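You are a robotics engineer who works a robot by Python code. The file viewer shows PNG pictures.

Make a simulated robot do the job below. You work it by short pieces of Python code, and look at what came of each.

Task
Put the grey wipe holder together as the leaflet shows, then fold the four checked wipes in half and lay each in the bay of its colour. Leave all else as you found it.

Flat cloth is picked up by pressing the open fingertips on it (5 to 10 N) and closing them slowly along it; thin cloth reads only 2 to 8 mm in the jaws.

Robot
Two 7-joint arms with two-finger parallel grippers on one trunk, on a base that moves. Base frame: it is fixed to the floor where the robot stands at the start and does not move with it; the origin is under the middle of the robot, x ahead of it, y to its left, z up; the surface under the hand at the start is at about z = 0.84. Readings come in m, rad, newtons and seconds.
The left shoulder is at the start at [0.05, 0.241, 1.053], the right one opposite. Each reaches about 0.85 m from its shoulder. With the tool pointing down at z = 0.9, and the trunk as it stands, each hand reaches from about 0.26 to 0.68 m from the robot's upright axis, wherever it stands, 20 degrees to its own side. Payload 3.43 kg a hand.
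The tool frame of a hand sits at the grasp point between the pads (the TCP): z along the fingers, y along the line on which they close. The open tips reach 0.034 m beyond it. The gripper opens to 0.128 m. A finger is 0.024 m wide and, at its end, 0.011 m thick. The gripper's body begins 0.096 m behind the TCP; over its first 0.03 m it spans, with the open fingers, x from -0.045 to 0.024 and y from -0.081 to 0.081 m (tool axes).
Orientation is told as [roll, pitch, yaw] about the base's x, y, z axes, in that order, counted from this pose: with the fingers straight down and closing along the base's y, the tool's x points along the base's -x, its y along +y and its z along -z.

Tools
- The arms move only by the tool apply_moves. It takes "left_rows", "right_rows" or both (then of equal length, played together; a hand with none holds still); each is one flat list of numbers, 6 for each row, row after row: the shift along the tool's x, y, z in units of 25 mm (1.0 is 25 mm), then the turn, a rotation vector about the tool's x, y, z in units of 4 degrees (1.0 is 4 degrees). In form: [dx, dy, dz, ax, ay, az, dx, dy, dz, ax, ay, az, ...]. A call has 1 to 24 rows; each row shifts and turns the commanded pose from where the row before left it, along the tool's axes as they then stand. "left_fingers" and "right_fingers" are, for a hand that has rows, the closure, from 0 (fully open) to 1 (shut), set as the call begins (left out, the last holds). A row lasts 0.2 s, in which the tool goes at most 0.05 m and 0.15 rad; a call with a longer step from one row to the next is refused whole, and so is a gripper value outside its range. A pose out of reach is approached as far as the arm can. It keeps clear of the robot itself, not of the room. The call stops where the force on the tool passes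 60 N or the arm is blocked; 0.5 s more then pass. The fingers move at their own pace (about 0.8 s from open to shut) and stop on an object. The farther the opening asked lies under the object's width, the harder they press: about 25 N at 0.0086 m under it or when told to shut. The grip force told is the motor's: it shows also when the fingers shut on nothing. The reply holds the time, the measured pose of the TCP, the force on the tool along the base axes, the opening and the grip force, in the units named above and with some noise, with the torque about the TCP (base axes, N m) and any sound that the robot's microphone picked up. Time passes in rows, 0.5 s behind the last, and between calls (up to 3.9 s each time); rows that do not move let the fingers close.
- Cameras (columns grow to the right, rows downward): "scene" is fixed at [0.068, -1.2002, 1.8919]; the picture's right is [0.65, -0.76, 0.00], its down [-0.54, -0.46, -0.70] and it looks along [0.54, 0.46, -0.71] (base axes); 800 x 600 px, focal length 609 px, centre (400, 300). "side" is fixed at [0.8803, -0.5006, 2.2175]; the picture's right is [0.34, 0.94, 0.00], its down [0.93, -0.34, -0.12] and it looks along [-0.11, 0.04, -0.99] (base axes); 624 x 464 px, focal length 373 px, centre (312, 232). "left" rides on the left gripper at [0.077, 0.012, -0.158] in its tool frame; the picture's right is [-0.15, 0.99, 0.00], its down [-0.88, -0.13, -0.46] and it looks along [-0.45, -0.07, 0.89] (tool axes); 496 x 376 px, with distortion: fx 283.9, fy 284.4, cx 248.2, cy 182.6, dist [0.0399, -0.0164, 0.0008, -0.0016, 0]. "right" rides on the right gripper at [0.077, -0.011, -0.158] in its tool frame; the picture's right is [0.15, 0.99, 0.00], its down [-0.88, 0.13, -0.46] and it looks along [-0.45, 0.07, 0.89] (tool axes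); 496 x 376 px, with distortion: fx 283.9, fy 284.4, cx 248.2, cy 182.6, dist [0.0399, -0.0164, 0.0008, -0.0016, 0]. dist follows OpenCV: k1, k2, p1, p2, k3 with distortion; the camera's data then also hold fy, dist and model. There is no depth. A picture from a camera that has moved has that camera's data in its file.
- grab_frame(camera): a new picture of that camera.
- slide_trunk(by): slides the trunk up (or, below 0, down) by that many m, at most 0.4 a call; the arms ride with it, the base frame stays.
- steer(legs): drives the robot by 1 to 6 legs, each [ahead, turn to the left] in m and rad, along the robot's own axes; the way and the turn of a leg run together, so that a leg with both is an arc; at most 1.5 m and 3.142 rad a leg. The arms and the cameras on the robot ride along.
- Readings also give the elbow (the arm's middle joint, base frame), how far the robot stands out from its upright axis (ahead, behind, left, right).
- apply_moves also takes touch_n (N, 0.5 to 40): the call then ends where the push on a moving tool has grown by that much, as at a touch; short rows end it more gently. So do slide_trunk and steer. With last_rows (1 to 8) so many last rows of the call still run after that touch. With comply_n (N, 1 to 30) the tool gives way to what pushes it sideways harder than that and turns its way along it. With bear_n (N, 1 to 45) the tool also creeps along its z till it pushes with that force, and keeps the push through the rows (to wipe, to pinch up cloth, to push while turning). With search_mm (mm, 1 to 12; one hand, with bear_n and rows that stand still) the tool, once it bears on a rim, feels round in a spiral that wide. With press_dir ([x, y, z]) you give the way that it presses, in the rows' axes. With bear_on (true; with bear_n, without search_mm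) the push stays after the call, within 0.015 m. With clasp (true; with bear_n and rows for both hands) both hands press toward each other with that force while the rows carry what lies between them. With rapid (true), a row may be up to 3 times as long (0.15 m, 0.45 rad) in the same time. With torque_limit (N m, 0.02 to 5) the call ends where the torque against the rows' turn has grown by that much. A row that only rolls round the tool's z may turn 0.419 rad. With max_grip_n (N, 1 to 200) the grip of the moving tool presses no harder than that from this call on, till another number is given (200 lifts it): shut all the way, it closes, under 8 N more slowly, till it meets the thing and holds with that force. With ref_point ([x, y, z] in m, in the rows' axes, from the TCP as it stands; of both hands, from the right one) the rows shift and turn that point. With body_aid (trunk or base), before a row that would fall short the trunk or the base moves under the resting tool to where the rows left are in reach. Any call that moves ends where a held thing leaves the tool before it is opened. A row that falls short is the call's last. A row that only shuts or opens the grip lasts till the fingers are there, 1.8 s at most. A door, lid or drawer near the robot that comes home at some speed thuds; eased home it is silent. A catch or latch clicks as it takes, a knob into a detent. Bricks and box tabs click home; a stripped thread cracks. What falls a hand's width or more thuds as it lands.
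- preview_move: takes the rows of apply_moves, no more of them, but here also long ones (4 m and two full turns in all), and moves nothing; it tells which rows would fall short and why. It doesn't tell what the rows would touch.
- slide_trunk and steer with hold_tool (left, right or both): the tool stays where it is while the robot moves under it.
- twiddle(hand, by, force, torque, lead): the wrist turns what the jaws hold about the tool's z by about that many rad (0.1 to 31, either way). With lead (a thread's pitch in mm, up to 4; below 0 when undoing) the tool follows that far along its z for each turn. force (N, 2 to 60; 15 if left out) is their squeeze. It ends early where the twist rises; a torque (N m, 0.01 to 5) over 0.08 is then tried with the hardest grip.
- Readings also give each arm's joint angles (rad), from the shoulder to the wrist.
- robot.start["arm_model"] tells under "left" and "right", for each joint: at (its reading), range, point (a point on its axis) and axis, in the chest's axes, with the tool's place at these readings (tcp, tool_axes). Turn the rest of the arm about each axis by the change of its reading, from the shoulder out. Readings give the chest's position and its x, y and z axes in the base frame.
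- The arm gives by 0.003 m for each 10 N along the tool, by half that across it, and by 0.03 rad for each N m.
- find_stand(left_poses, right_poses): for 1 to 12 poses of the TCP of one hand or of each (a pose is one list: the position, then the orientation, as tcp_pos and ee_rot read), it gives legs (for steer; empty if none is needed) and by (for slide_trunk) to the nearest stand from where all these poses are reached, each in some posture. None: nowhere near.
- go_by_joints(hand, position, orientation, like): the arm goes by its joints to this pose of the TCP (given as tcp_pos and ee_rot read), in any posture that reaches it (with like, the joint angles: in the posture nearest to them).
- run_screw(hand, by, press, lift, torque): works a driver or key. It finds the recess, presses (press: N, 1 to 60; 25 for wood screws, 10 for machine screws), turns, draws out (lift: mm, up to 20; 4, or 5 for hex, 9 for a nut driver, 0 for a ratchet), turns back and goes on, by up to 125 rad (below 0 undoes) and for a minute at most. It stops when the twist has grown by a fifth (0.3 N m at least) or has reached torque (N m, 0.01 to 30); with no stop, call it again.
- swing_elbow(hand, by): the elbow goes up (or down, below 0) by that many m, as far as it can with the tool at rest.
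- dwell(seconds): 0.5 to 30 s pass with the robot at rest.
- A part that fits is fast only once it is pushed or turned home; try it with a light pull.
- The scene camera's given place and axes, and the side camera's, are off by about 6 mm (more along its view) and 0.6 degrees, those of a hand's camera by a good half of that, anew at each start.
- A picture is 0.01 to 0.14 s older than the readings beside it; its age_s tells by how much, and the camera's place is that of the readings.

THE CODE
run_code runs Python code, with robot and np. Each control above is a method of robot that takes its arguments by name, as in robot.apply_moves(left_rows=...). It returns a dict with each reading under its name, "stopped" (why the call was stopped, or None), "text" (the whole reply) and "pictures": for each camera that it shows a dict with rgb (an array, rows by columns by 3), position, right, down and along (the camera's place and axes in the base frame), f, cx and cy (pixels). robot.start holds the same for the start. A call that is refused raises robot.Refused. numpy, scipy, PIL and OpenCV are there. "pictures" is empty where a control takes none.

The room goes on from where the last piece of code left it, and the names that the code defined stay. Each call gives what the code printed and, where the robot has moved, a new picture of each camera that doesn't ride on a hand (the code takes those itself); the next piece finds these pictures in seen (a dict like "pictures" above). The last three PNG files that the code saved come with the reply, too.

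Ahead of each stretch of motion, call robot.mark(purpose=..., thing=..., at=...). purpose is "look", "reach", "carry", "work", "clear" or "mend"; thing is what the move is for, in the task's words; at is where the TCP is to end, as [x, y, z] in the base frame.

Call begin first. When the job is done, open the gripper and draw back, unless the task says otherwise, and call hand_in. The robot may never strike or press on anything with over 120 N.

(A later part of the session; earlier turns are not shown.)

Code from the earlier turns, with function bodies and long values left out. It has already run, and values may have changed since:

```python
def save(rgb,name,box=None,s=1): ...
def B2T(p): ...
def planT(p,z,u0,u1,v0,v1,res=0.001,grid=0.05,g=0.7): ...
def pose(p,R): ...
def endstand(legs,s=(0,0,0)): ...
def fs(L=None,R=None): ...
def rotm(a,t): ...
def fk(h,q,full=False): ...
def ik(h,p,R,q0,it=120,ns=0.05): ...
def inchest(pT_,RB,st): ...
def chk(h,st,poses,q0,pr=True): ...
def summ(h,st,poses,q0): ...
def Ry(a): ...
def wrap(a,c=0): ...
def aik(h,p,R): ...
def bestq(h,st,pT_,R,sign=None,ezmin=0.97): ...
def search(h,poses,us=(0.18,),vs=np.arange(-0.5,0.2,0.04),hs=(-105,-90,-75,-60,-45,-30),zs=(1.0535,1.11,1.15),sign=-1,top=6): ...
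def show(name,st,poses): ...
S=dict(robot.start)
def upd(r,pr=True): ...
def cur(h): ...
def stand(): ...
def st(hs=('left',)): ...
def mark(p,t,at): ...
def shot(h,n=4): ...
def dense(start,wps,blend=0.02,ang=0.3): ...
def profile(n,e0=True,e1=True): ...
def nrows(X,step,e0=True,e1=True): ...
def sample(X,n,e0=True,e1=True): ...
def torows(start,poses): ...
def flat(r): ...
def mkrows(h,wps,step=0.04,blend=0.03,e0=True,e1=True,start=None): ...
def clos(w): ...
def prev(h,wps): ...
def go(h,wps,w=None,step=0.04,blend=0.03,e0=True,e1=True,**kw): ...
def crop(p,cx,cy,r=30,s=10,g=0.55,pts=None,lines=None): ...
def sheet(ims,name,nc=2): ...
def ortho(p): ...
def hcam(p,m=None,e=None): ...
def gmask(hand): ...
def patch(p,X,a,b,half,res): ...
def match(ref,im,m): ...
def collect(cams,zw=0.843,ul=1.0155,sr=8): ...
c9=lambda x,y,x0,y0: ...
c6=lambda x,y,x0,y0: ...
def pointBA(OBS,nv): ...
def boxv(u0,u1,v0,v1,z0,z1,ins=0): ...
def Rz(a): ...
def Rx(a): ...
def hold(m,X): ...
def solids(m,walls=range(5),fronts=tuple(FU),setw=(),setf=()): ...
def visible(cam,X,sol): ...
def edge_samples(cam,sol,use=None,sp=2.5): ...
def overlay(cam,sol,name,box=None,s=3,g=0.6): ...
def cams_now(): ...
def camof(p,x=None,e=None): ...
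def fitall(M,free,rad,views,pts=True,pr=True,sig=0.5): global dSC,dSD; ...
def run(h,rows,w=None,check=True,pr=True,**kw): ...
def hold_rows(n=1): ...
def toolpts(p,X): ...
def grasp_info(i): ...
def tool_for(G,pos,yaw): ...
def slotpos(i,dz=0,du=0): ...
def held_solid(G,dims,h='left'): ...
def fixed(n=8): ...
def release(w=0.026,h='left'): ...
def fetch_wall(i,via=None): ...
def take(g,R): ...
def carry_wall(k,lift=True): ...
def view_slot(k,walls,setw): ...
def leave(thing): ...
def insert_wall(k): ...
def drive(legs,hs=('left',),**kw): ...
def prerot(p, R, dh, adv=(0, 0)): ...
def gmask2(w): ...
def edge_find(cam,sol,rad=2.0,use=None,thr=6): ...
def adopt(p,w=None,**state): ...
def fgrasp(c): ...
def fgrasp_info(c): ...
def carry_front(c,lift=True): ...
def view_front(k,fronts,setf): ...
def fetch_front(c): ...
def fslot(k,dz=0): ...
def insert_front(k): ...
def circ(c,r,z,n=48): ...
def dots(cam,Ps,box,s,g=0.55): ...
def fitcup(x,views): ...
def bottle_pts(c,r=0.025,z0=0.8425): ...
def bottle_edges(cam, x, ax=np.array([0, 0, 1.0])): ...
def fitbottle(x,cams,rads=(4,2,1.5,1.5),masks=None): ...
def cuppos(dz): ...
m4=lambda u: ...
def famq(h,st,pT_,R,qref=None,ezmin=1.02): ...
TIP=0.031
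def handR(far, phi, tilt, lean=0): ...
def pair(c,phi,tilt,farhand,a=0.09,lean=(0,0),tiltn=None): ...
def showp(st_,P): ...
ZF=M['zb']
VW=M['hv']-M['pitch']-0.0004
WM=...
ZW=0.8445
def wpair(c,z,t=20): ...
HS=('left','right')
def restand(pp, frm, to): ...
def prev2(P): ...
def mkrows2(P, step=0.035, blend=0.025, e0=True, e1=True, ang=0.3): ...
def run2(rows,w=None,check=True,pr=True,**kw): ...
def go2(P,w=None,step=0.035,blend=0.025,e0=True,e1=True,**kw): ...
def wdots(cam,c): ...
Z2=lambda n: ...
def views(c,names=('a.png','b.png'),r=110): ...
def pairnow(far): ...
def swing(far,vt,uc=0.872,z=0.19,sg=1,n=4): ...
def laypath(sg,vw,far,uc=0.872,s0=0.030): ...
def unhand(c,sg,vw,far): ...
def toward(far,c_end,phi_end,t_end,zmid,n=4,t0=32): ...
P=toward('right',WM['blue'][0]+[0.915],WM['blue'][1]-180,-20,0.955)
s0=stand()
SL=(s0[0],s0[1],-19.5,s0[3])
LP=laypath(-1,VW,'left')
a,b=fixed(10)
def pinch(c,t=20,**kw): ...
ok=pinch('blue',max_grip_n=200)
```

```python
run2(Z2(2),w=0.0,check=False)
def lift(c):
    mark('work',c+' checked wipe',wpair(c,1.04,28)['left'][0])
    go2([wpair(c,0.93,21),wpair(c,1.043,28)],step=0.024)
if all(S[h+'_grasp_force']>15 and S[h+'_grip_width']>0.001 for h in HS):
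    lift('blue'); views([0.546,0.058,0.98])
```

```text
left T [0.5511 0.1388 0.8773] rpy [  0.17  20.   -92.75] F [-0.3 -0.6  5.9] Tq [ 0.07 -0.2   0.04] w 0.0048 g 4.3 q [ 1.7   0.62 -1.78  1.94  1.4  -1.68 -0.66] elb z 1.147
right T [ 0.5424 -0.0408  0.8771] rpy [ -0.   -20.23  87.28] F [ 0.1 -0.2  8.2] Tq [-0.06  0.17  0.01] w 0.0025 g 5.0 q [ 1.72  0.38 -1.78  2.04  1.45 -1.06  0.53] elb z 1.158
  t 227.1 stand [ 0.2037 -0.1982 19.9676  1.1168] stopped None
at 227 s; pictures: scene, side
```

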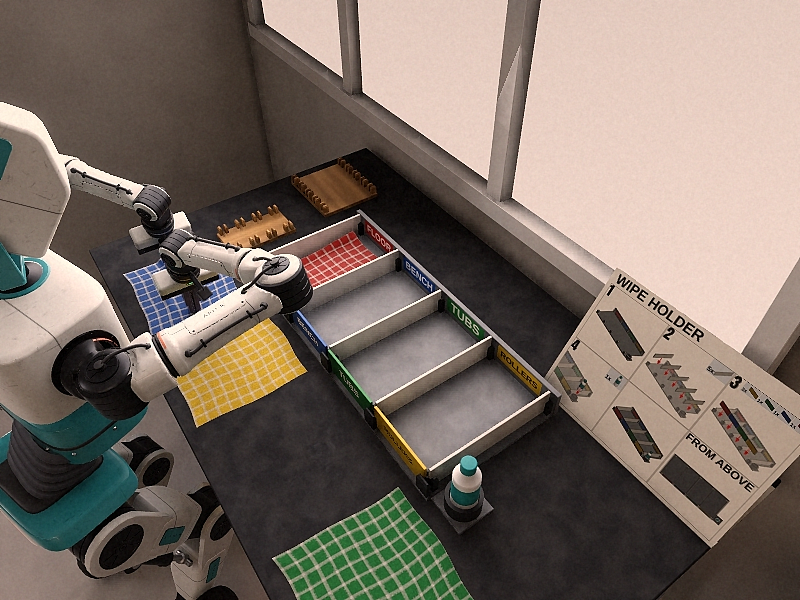

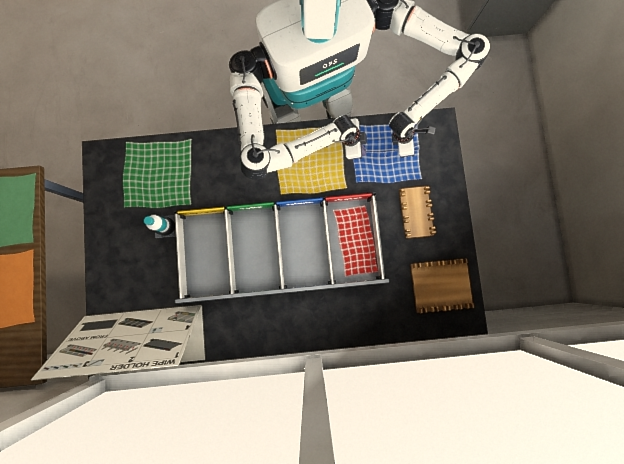

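```python
r=run2(Z2(3),w=0.0,check=False,max_grip_n=20); print(r['text'])
```

```text
left T [0.5516 0.1386 0.8773] rpy [  0.17  20.28 -92.75] F [ 1.2 -1.4  5.4] Tq [0.13 0.01 0.15] w 0.0021 g 21.0 q [ 1.7   0.61 -1.78  1.93  1.4  -1.68 -0.65] elb z 1.147
right T [ 0.5424 -0.0409  0.8771] rpy [  0.   -20.51  87.39] F [0.2 0.3 8.2] Tq [-0.12  0.2   0.02] w 0.0021 g 24.9 q [ 1.72  0.38 -1.78  2.05  1.44 -1.05  0.53] elb z 1.158
  t 227.9 stand [ 0.2037 -0.1982 19.9676  1.1169] stopped None
time_s: 227.9
left_tcp_pos: [0.5687, -0.0046, 0.8773]
left_ee_rot: [0.003, 0.354, -1.873]
left_wrist_force: [0.8, -1.7, 5.4]
left_mean force: [0.5, -0.88, 5.76]
left_wrist_torque: [0.13, -0.02, 0.15]
left_grip_width: 0.0021
left_grasp_force: 21.0
left_joint angles: [1.7, 0.613, -1.782, 1.934, 1.405, -1.684, -0.654]
left_elbow: [0.422, 0.188, 1.147]
right_tcp_pos: [0.5147, -0.176, 0.8771]
right_ee_rot: [0.0, -0.358, 1.271]
right_wrist_force: [0.3, 0.2, 8.2]
right_mean force: [0.12, 0.05, 8.21]
right_wrist_torque: [-0.07, 0.22, 0.02]
right_grip_width: 0.0021
right_grasp_force: 24.9
right_joint angles: [1.724, 0.382, -1.785, 2.047, 1.445, -1.052, 0.534]
right_elbow: [0.52, -0.548, 1.158]
left joints allow a turn about the tool's z of: [2.269, -3.665]
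right joints allow a turn about the tool's z of: [2.443, -3.491]
trunk travel left (down, up): [-0.287, 0.114]
robot x, y, heading: [0.1461, -0.2456, 0.091]
stands out: [0.5, 0.28, 0.47, 0.4]
chest position: [0.1473, -0.2431, 1.1169]
chest axes: [[0.9956, 0.0941, 0.0009], [-0.0941, 0.9956, 0.0003], [-0.0008, -0.0004, 1.0]]
at 228 s; pictures: scene, side
```

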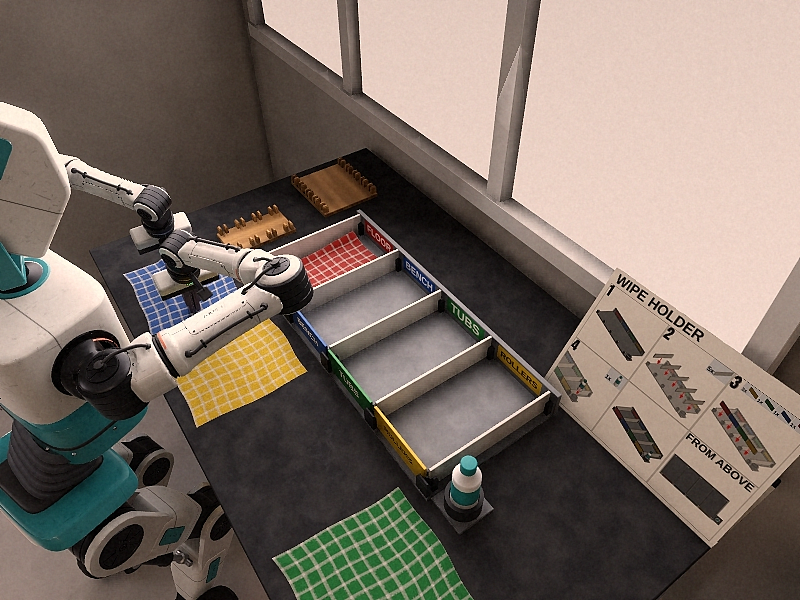

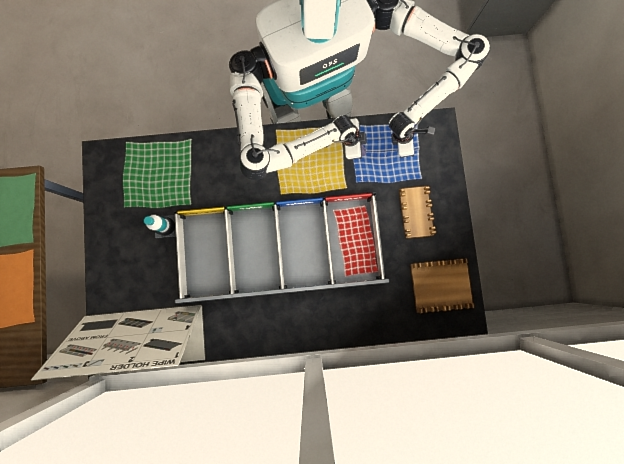

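```python
lift('blue'); views([0.546,0.058,0.98])
```

```text
left T [0.5508 0.1347 1.0673] rpy [ -0.29  27.5  -92.75] F [0.  0.7 0.2] Tq [-0.25 -0.02  0.04] w 0.0021 g 20.3 q [ 2.31  0.46 -1.95  1.8   1.87 -1.78 -0.81] elb z 1.303
right T [ 0.5431 -0.0439  1.0672] rpy [  0.17 -27.22  87.16] F [-0.1  0.9  0.6] Tq [-0.21 -0.06 -0.37] w 0.0021 g 25.3 q [ 1.98  0.48 -1.45  1.99  1.85 -1.26  0.41] elb z 1.23
  t 230.3 stand [ 0.2043 -0.1979 19.9676  1.1152] stopped None
at 231 s; pictures: scene, side, a.png, b.png
```

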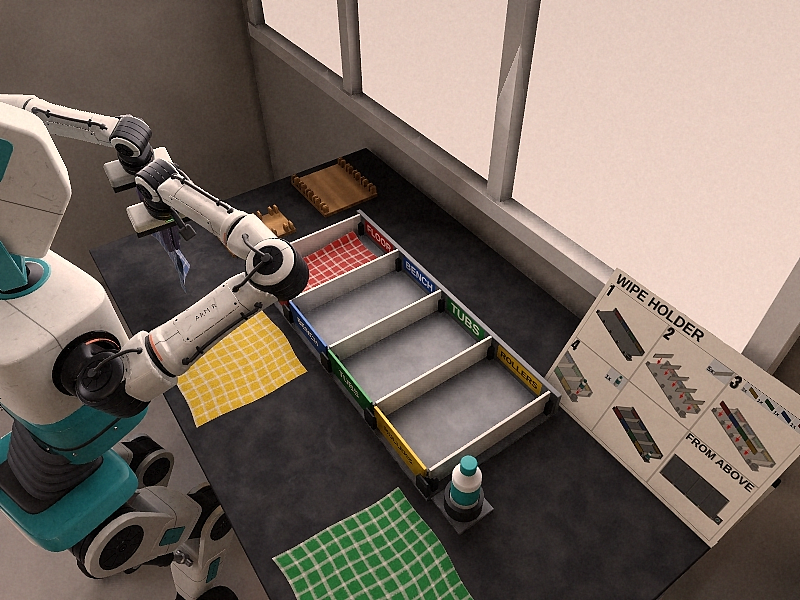

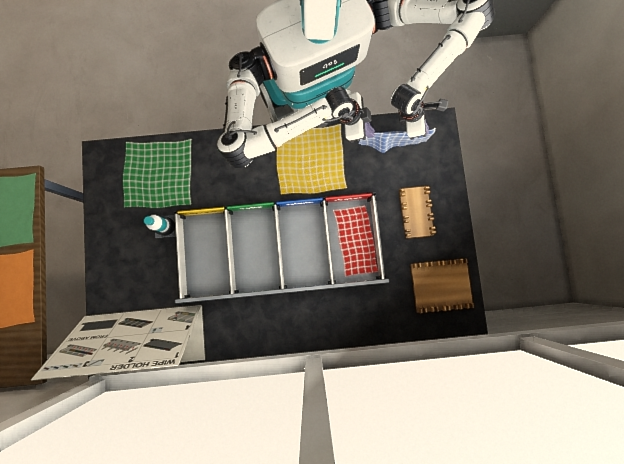

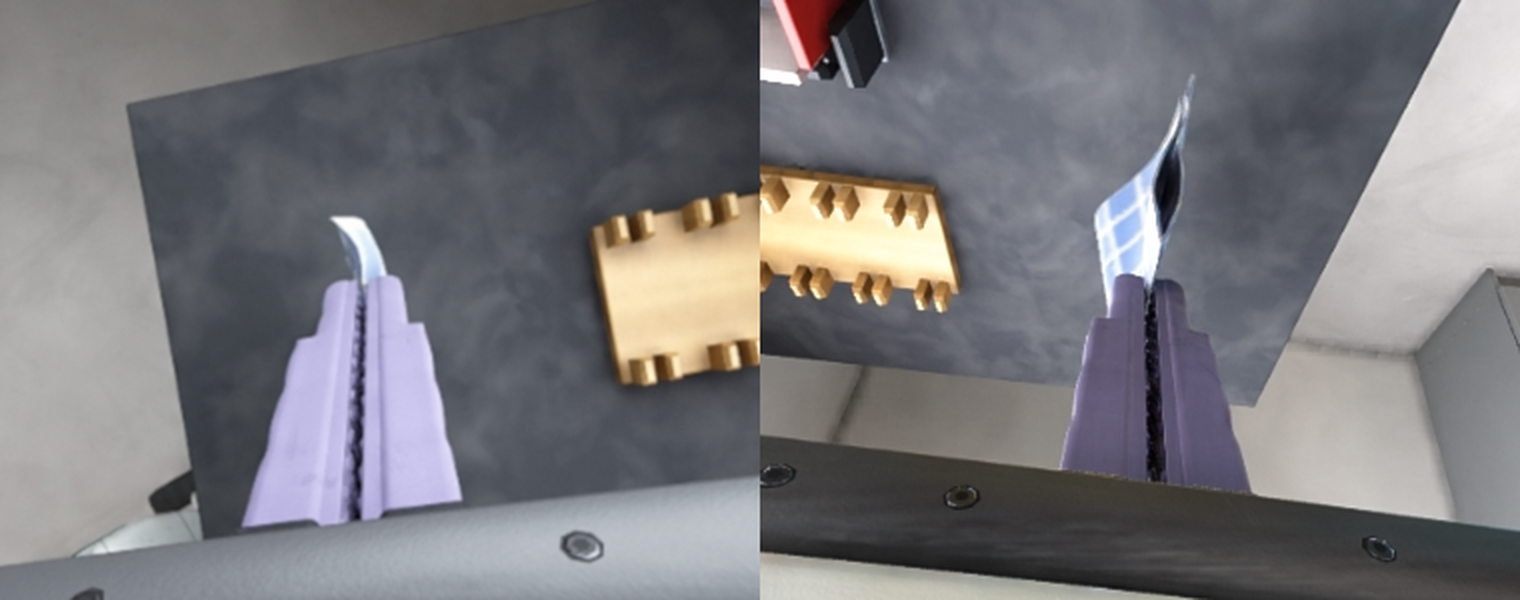

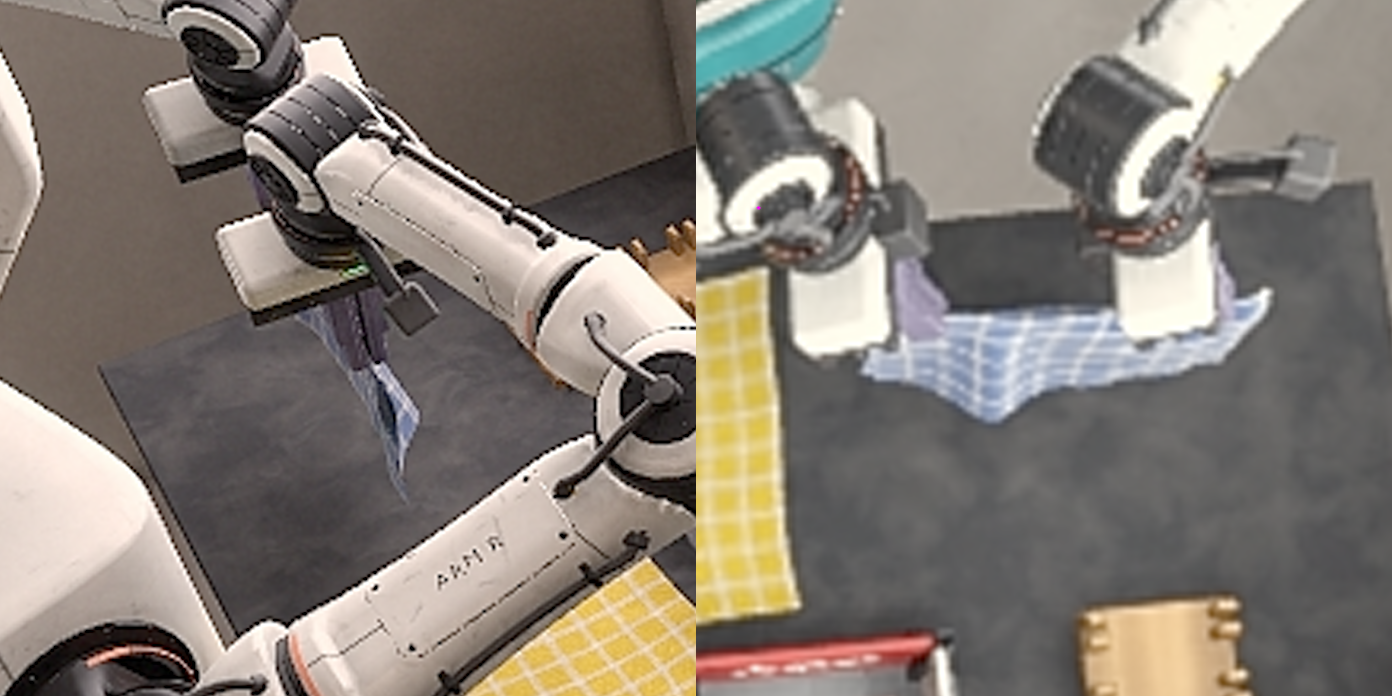

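```python
def laypath(sg,vw,far,uc=0.870,s0=0.028):
    K=[(s0,0.185,32,33,0,-10),(s0+0.002,0.160,32,33,0,-8),(s0-0.006,0.118,32,32,1,-7),(s0+0.008,0.094,32,31,2,-6),(0.070,0.068,32,30,3,-4),(0.104,0.033,32,30,4,-3),(0.126,0.009,32,30,4,-2)]
    return [pair([uc,vw+sg*s_,ZF+z],0,tf,far,lean=(sg*lf,sg*ln),tiltn=tn) for s_,z,tf,tn,lf,ln in K]
def swing(far,vt,uc=0.870,z=0.19,sg=1,n=4):
    c,phi,a_=pairnow(far); e=np.array([uc,vt,ZF+z]); out=[]
    for k in range(1,n):
        f=k/n; out.append(pair(c+(e-c)*f,phi*(1-f),28+4*f,far,lean=(0,-10*sg*f),tiltn=28+5*f))
    return out
LP=laypath(-1,VW,'left')
mark('carry','blue checked wipe',LP[-1]['left'][0])
r=drive([[0.0,np.radians(-18.7-stand()[2])]],hs=HS)
P=swing('left',VW-0.028,sg=-1)+[LP[0]]; prev2(P+LP[1:])
if not r['stopped']:
    go2(P,step=0.03); views([0.872,VW-0.05,0.95])
```

```text
left T [ 0.6828 -0.1555  1.0673] rpy [  -0.23   27.9  -131.25] F [0.3 0.7 1.4] Tq [-0.32  0.21  0.06] w 0.0021 g 20.5 q [ 2.31  0.46 -1.94  1.8   1.86 -1.79 -0.81] elb z 1.303
right T [ 0.5648 -0.29    1.0665] rpy [ -0.   -27.22  48.09] F [1.6 0.7 1.3] Tq [-0.19  0.3  -0.14] w 0.0021 g 25.5 q [ 1.98  0.48 -1.45  2.    1.85 -1.26  0.42] elb z 1.231
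  t 233.6 stand [  0.2043  -0.1979 -18.7515   1.1153] stopped None
every row is in reach
left T [ 0.9432 -0.2247  1.0621] rpy [ -0.29  32.09 179.75] F [-1.4  0.7  0.4] Tq [-0.05  0.3   0.06] w 0.0021 g 20.8 q [ 1.99  0.3  -1.92  0.92  1.57 -1.3  -2.2 ] elb z 1.231
right T [ 0.7634 -0.2299  1.061 ] rpy [ 11.97 -32.6   -6.63] F [ 2.7 -1.5  0.3] Tq [ 0.06  0.25 -0.22] w 0.0021 g 25.2 q [ 1.98 -0.04 -1.64  1.28  1.56 -1.17  1.12] elb z 1.235
  t 236.5 stand [  0.2042  -0.1979 -18.7721   1.1148] stopped None
at 237 s; pictures: scene, side, a.png, b.png
```

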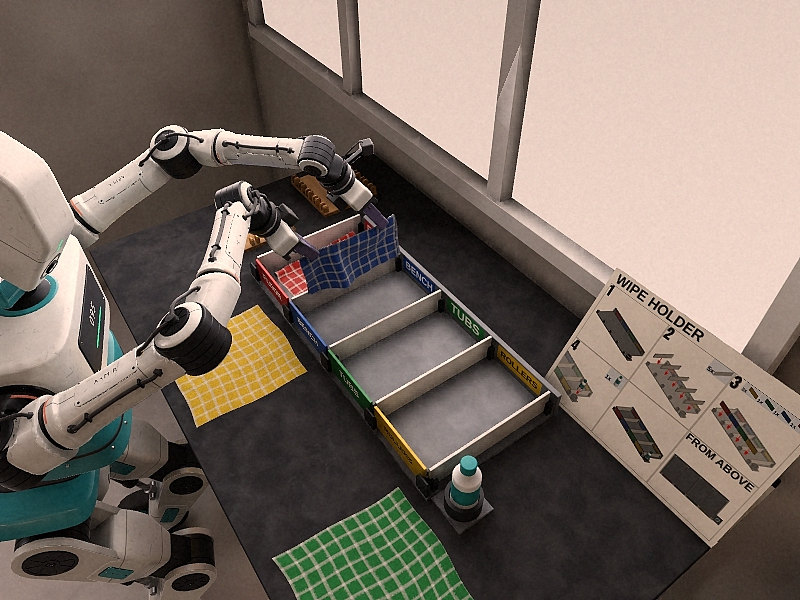

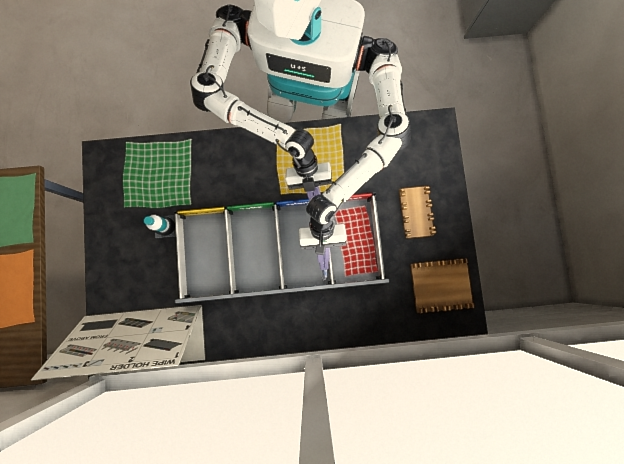

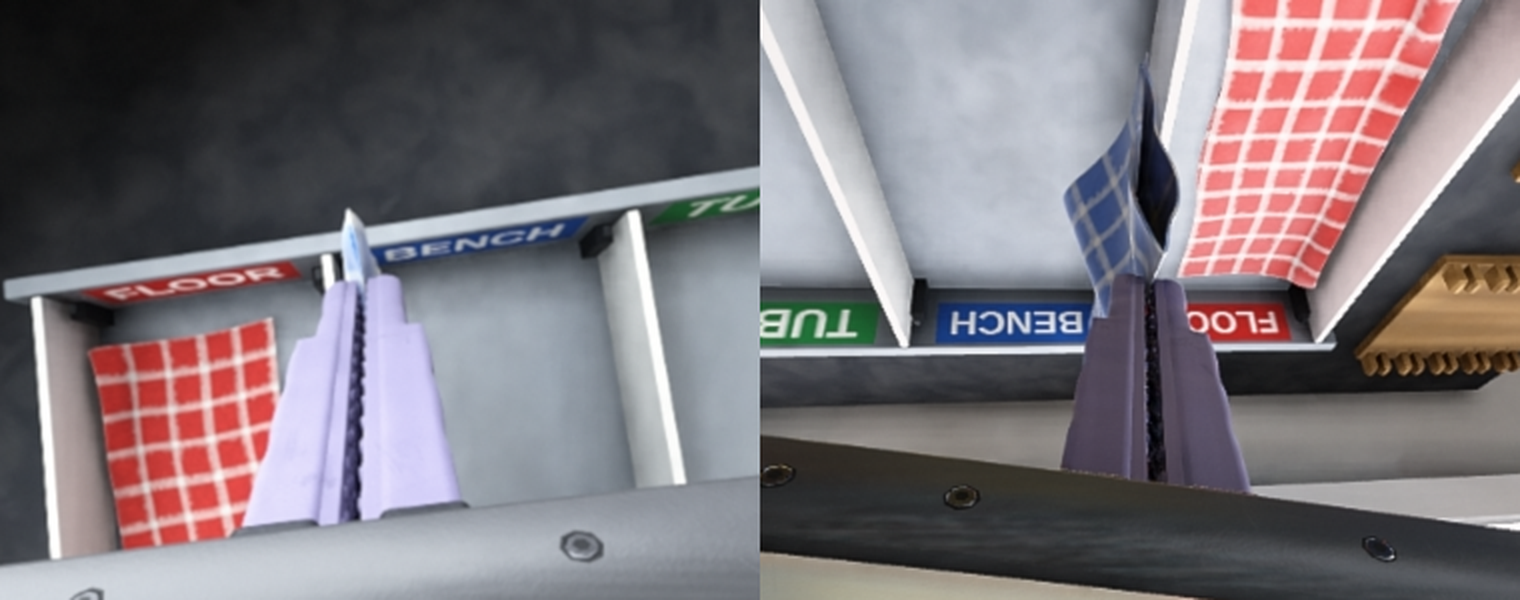

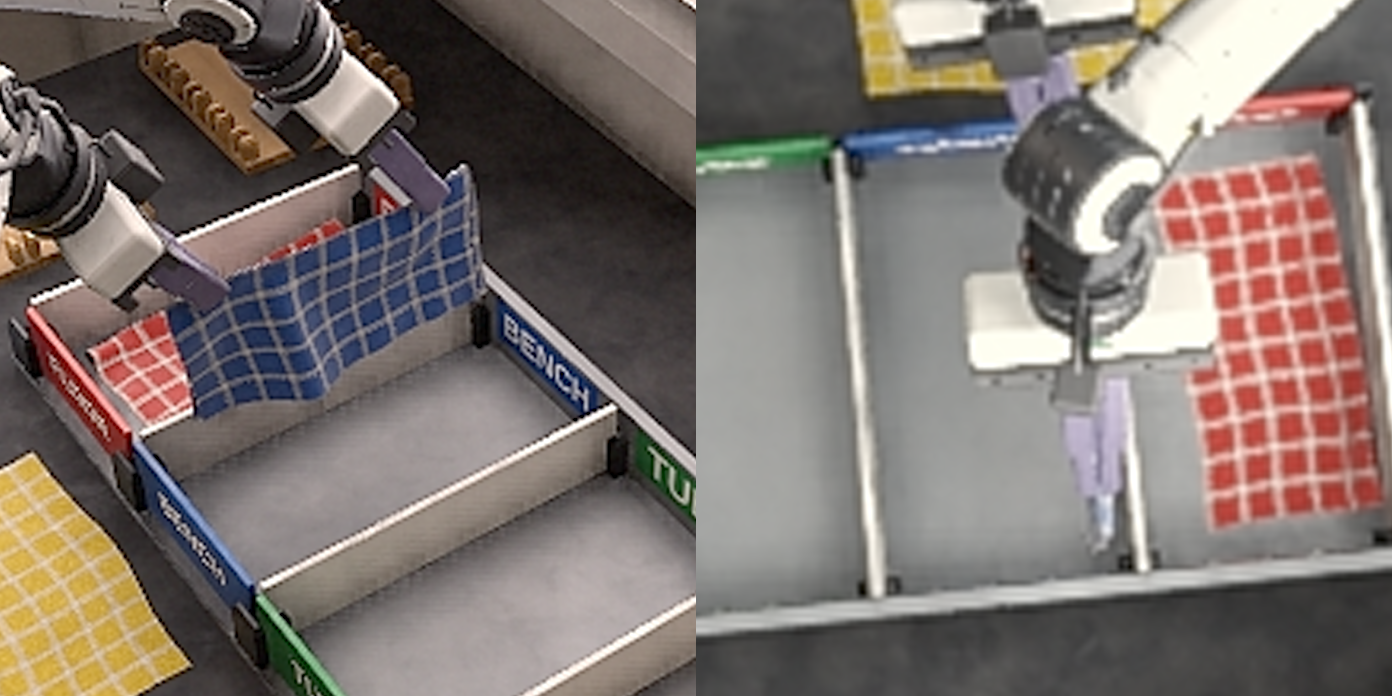

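```python
go2(LP[1:],step=0.016,blend=0.012); views([0.872,VW-0.08,0.87],r=90)
```

```text
left T [ 0.9424 -0.3221  0.8876] rpy [   4.81   32.09 -177.33] F [-4.   0.2  2.8] Tq [ 0.19 -0.01  0.32] w 0.0021 g 21.4 q [ 1.65  0.07 -1.94  0.72  1.43 -1.04 -2.02] elb z 1.132
right T [ 0.7643 -0.3238  0.8882] rpy [  2.52 -30.08  -0.96] F [ 2.9 -0.6  1.7] Tq [-0.1   0.12 -0.24] w 0.0021 g 25.0 q [ 1.78  0.1  -1.92  1.44  1.35 -0.98  1.15] elb z 1.172
  t 240.6 stand [  0.2041  -0.1977 -18.7721   1.1149] stopped None
at 241 s; pictures: scene, side, a.png, b.png
```

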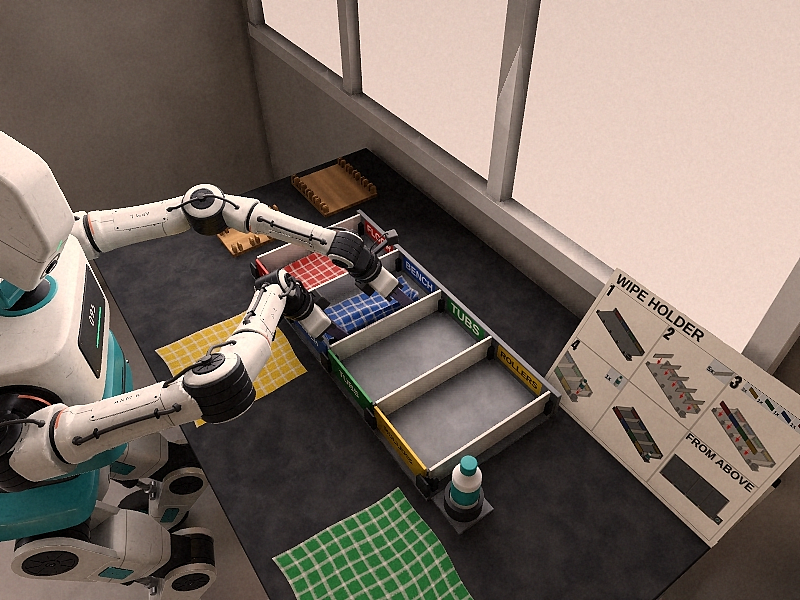

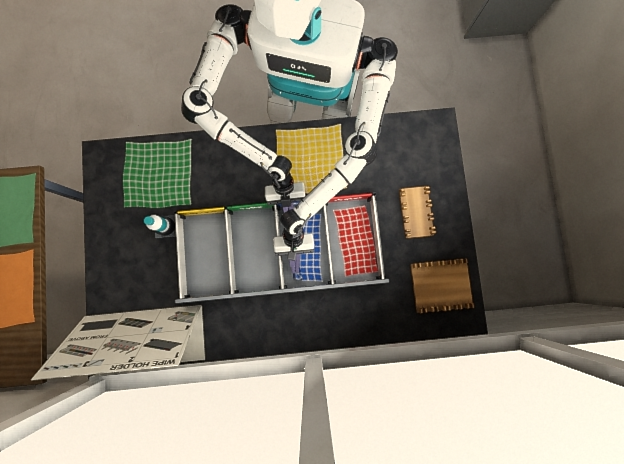

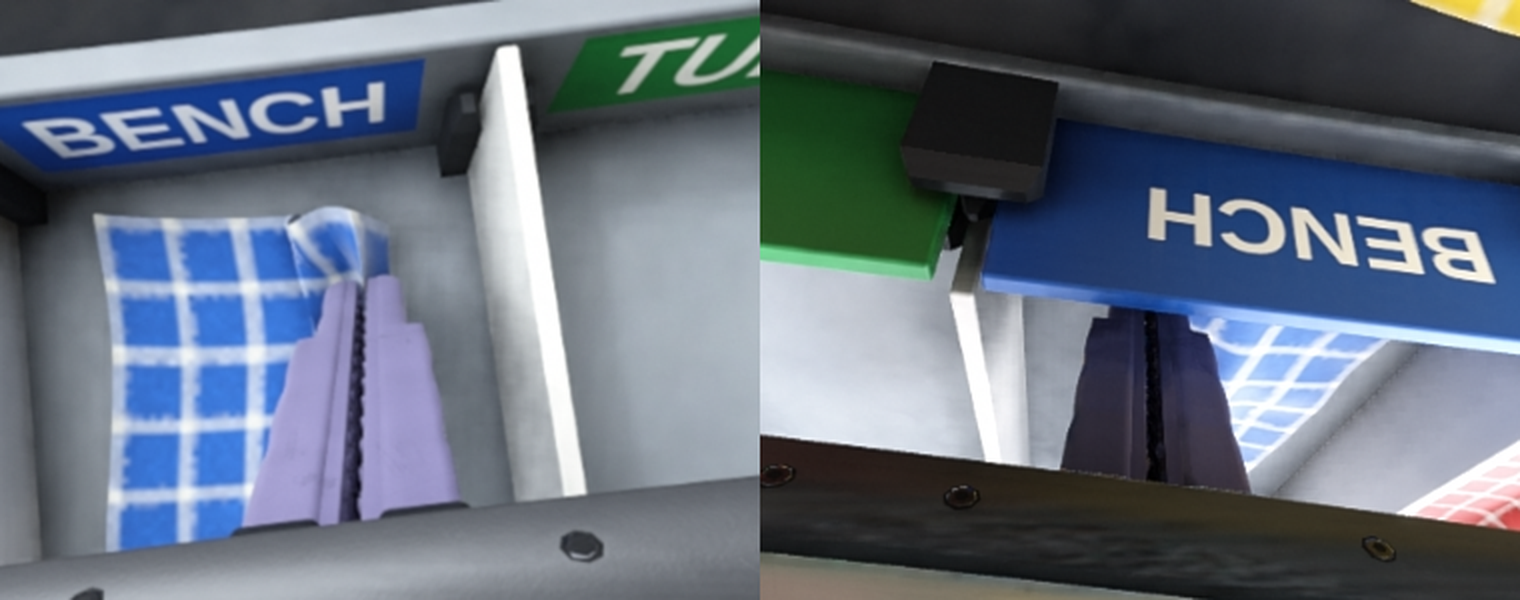

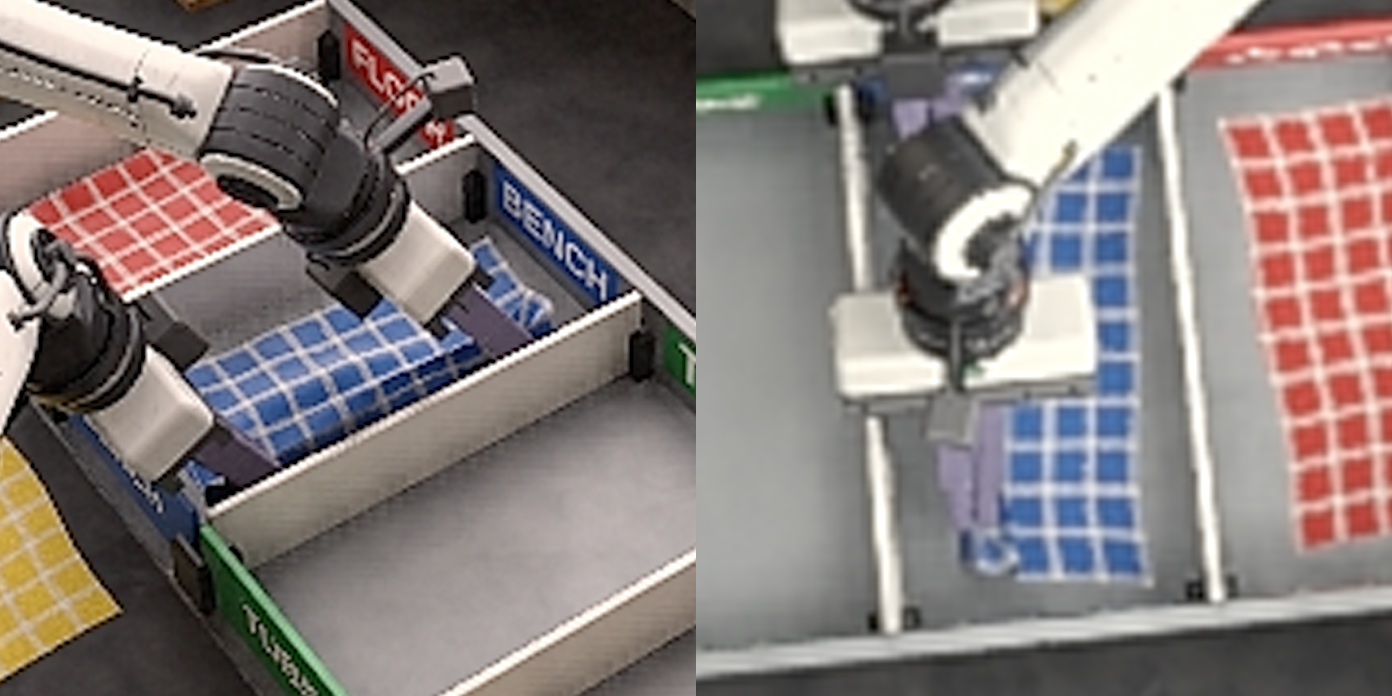

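```python
def shift2(d): return {h:(cur(h)[0]+d,cur(h)[1]) for h in HS}
def unhand(c,sg,vw,far,pre=0.0):
    if pre: go2([shift2(np.array([0,sg*pre,0.001]))],step=0.005,pr=False)
    mark('clear',c+' checked wipe',pair([0.86,vw+sg*0.135,ZF+0.11],0,32,far)['left'][0])
    run2(Z2(2),w=0.015,check=False,pr=False)
    P=[shift2(np.array([0,sg*0.009,0.008])),shift2(np.array([0,sg*0.011,0.026])),pair([0.865,vw+sg*0.137,ZF+0.11],0,32,far,lean=(sg*4,0))]
    go2(P,step=0.016,blend=0.006)
unhand('blue',-1,VW,'left',pre=0.005); views([0.872,VW-0.08,0.87],r=90)
```

```text
left T [ 0.939  -0.3324  0.9877] rpy [   5.1    31.8  -177.15] F [-0.3  0.9  0.6] Tq [-0.12 -0.03  0.22] w 0.0151 g 0.1 q [ 1.8   0.02 -1.88  0.63  1.53 -1.19 -2.14] elb z 1.179
right T [ 0.7592 -0.3343  0.9875] rpy [  0.4  -32.09  -0.33] F [-0.3 -0.9  1.9] Tq [ 0.01  0.29 -0.28] w 0.0151 g 0.1 q [ 1.94  0.15 -1.81  1.48  1.46 -1.12  1.08] elb z 1.221
  t 244.6 stand [  0.2043  -0.1979 -18.7721   1.1152] stopped None
at 245 s; pictures: scene, side, a.png, b.png
```

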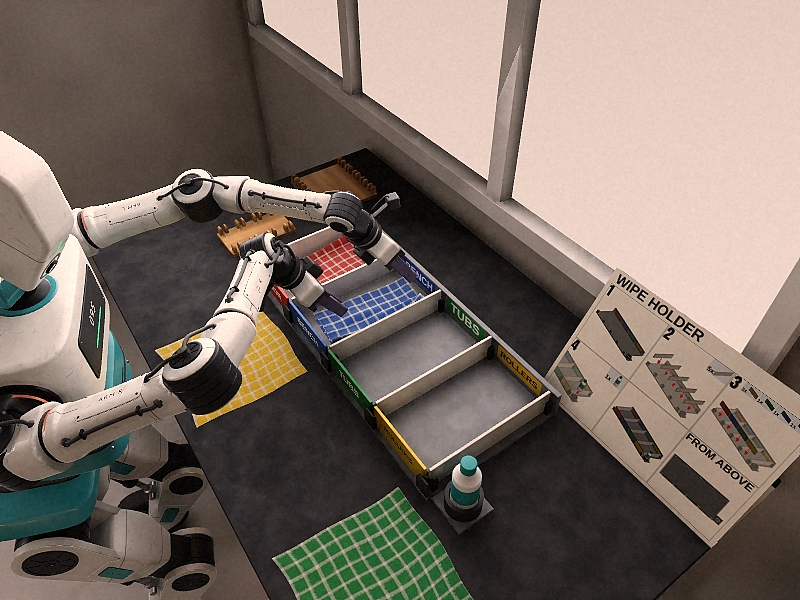

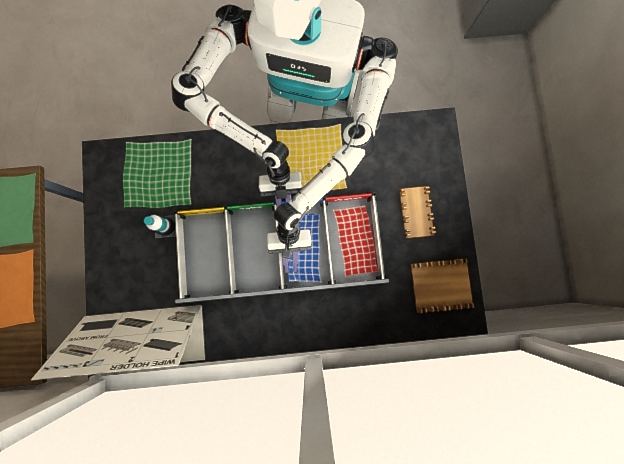

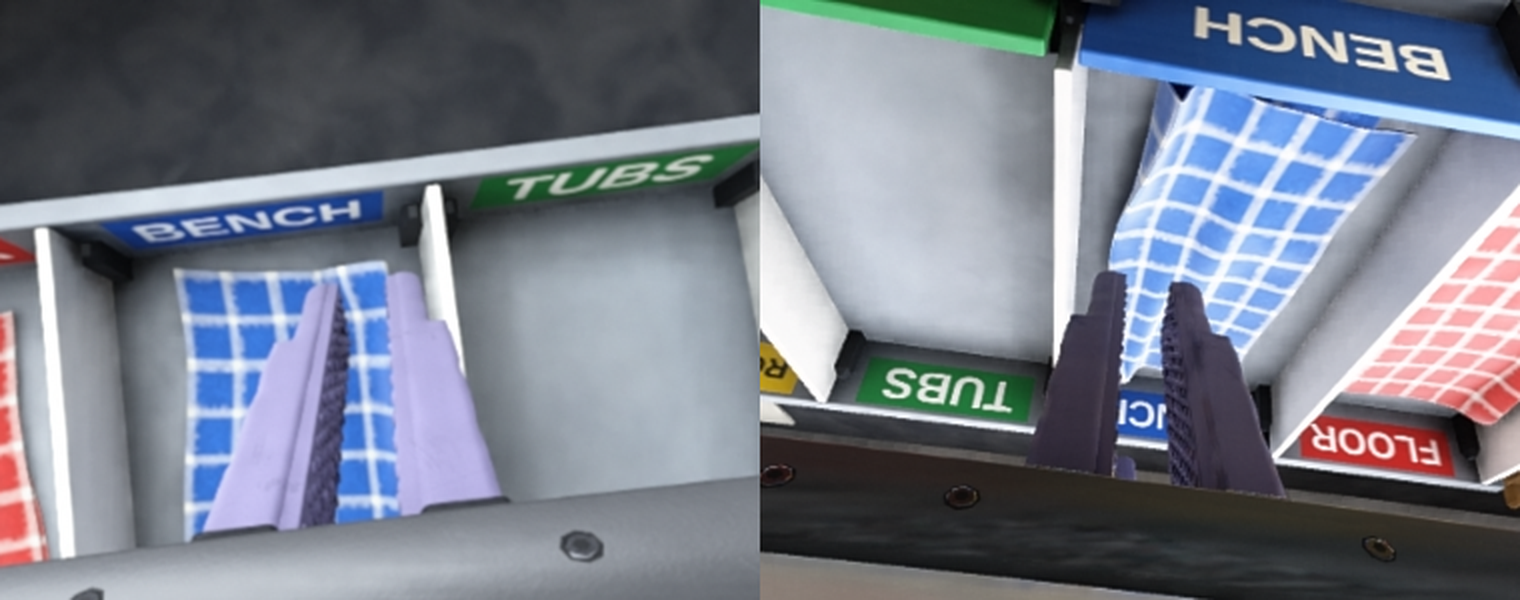

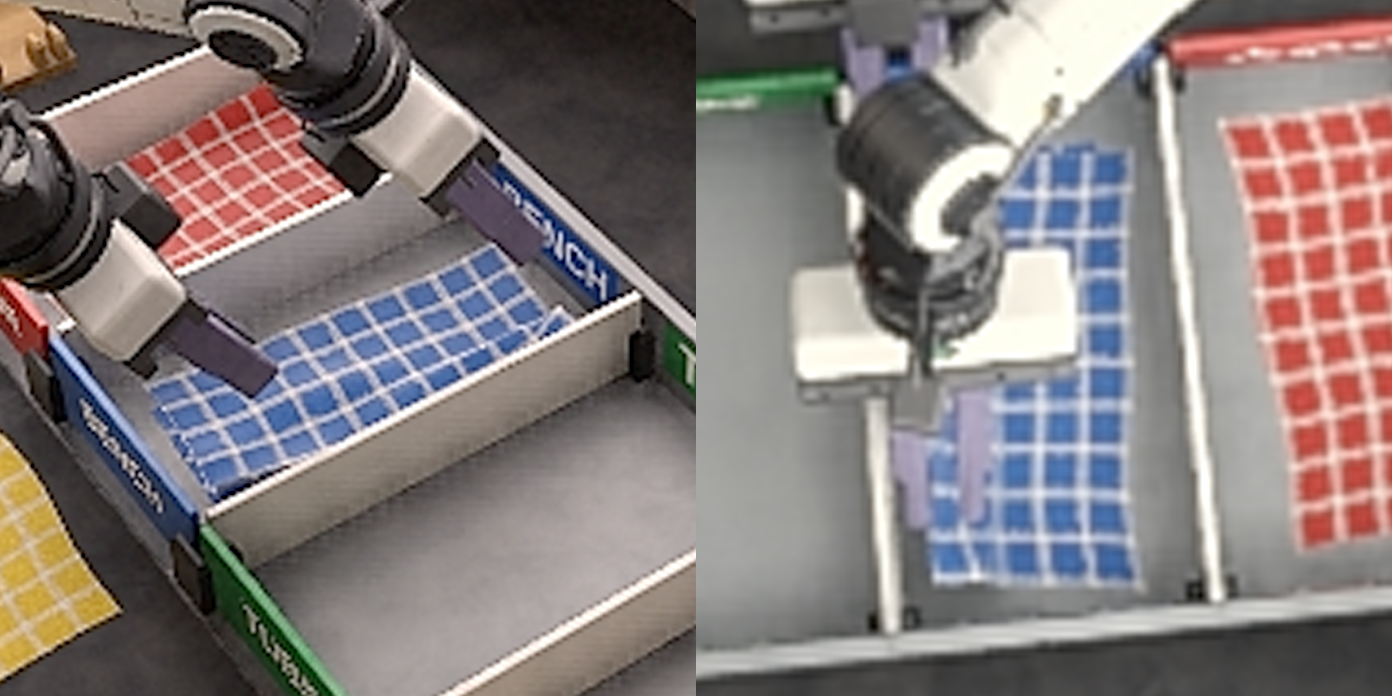

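```python
WM['green']=([0.5462,-0.810],-94.0)
s0=stand(); SG=(0.18,-0.548,-22,s0[3])
tg=restand(wpair('green',0.935),SG,s0)
tp={h:tg[h][0]+TIP*B2T(tg[h][1][:,2]) for h in HS}; cE=(tp['left']+tp['right'])/2; dE=tp['left']-tp['right']; phE=np.degrees(np.arctan2(dE[1],dE[0])); print(cE,phE)
mark('reach','green checked wipe',wpair('green',ZW+0.004)['left'][0])
P=toward('left',cE,phE,-20,0.958); P[-1]=tg
go2(P,w=0.04,step=0.038)
a,b=fixed(10); save(np.hstack([planT(b,0.853,0.70,1.04,-0.39,0.0,0.0005,0.05),planT(a,0.853,0.70,1.04,-0.39,0.0,0.0005,0.05)]),'b.png')
save(dots(a,np.array([[0,0,0.]]),(270,215,450,360),7,0.7),'a.png')
```

```text
[ 0.5847 -0.4388  0.935 ] 89.22786014178457
left T [ 0.5853 -0.3369  0.964 ] rpy [  0.   -19.6  -91.03] F [0.8 1.  1. ] Tq [-0.05  0.03 -0.02] w 0.04 g 0.0 q [ 1.91  0.46 -1.71  1.93  1.79 -1.14  0.19] elb z 1.207
right T [ 0.5828 -0.5182  0.965 ] rpy [ 0.23 20.11 89.05] F [-0.4  0.3  0.7] Tq [ 0.02 -0.05 -0.14] w 0.04 g 0.1 q [ 1.97  0.51 -1.85  1.77  1.68 -1.71 -0.69] elb z 1.221
  t 248.3 stand [  0.2043  -0.1978 -18.7721   1.1154] stopped None
at 248 s; pictures: scene, side, b.png, a.png
```

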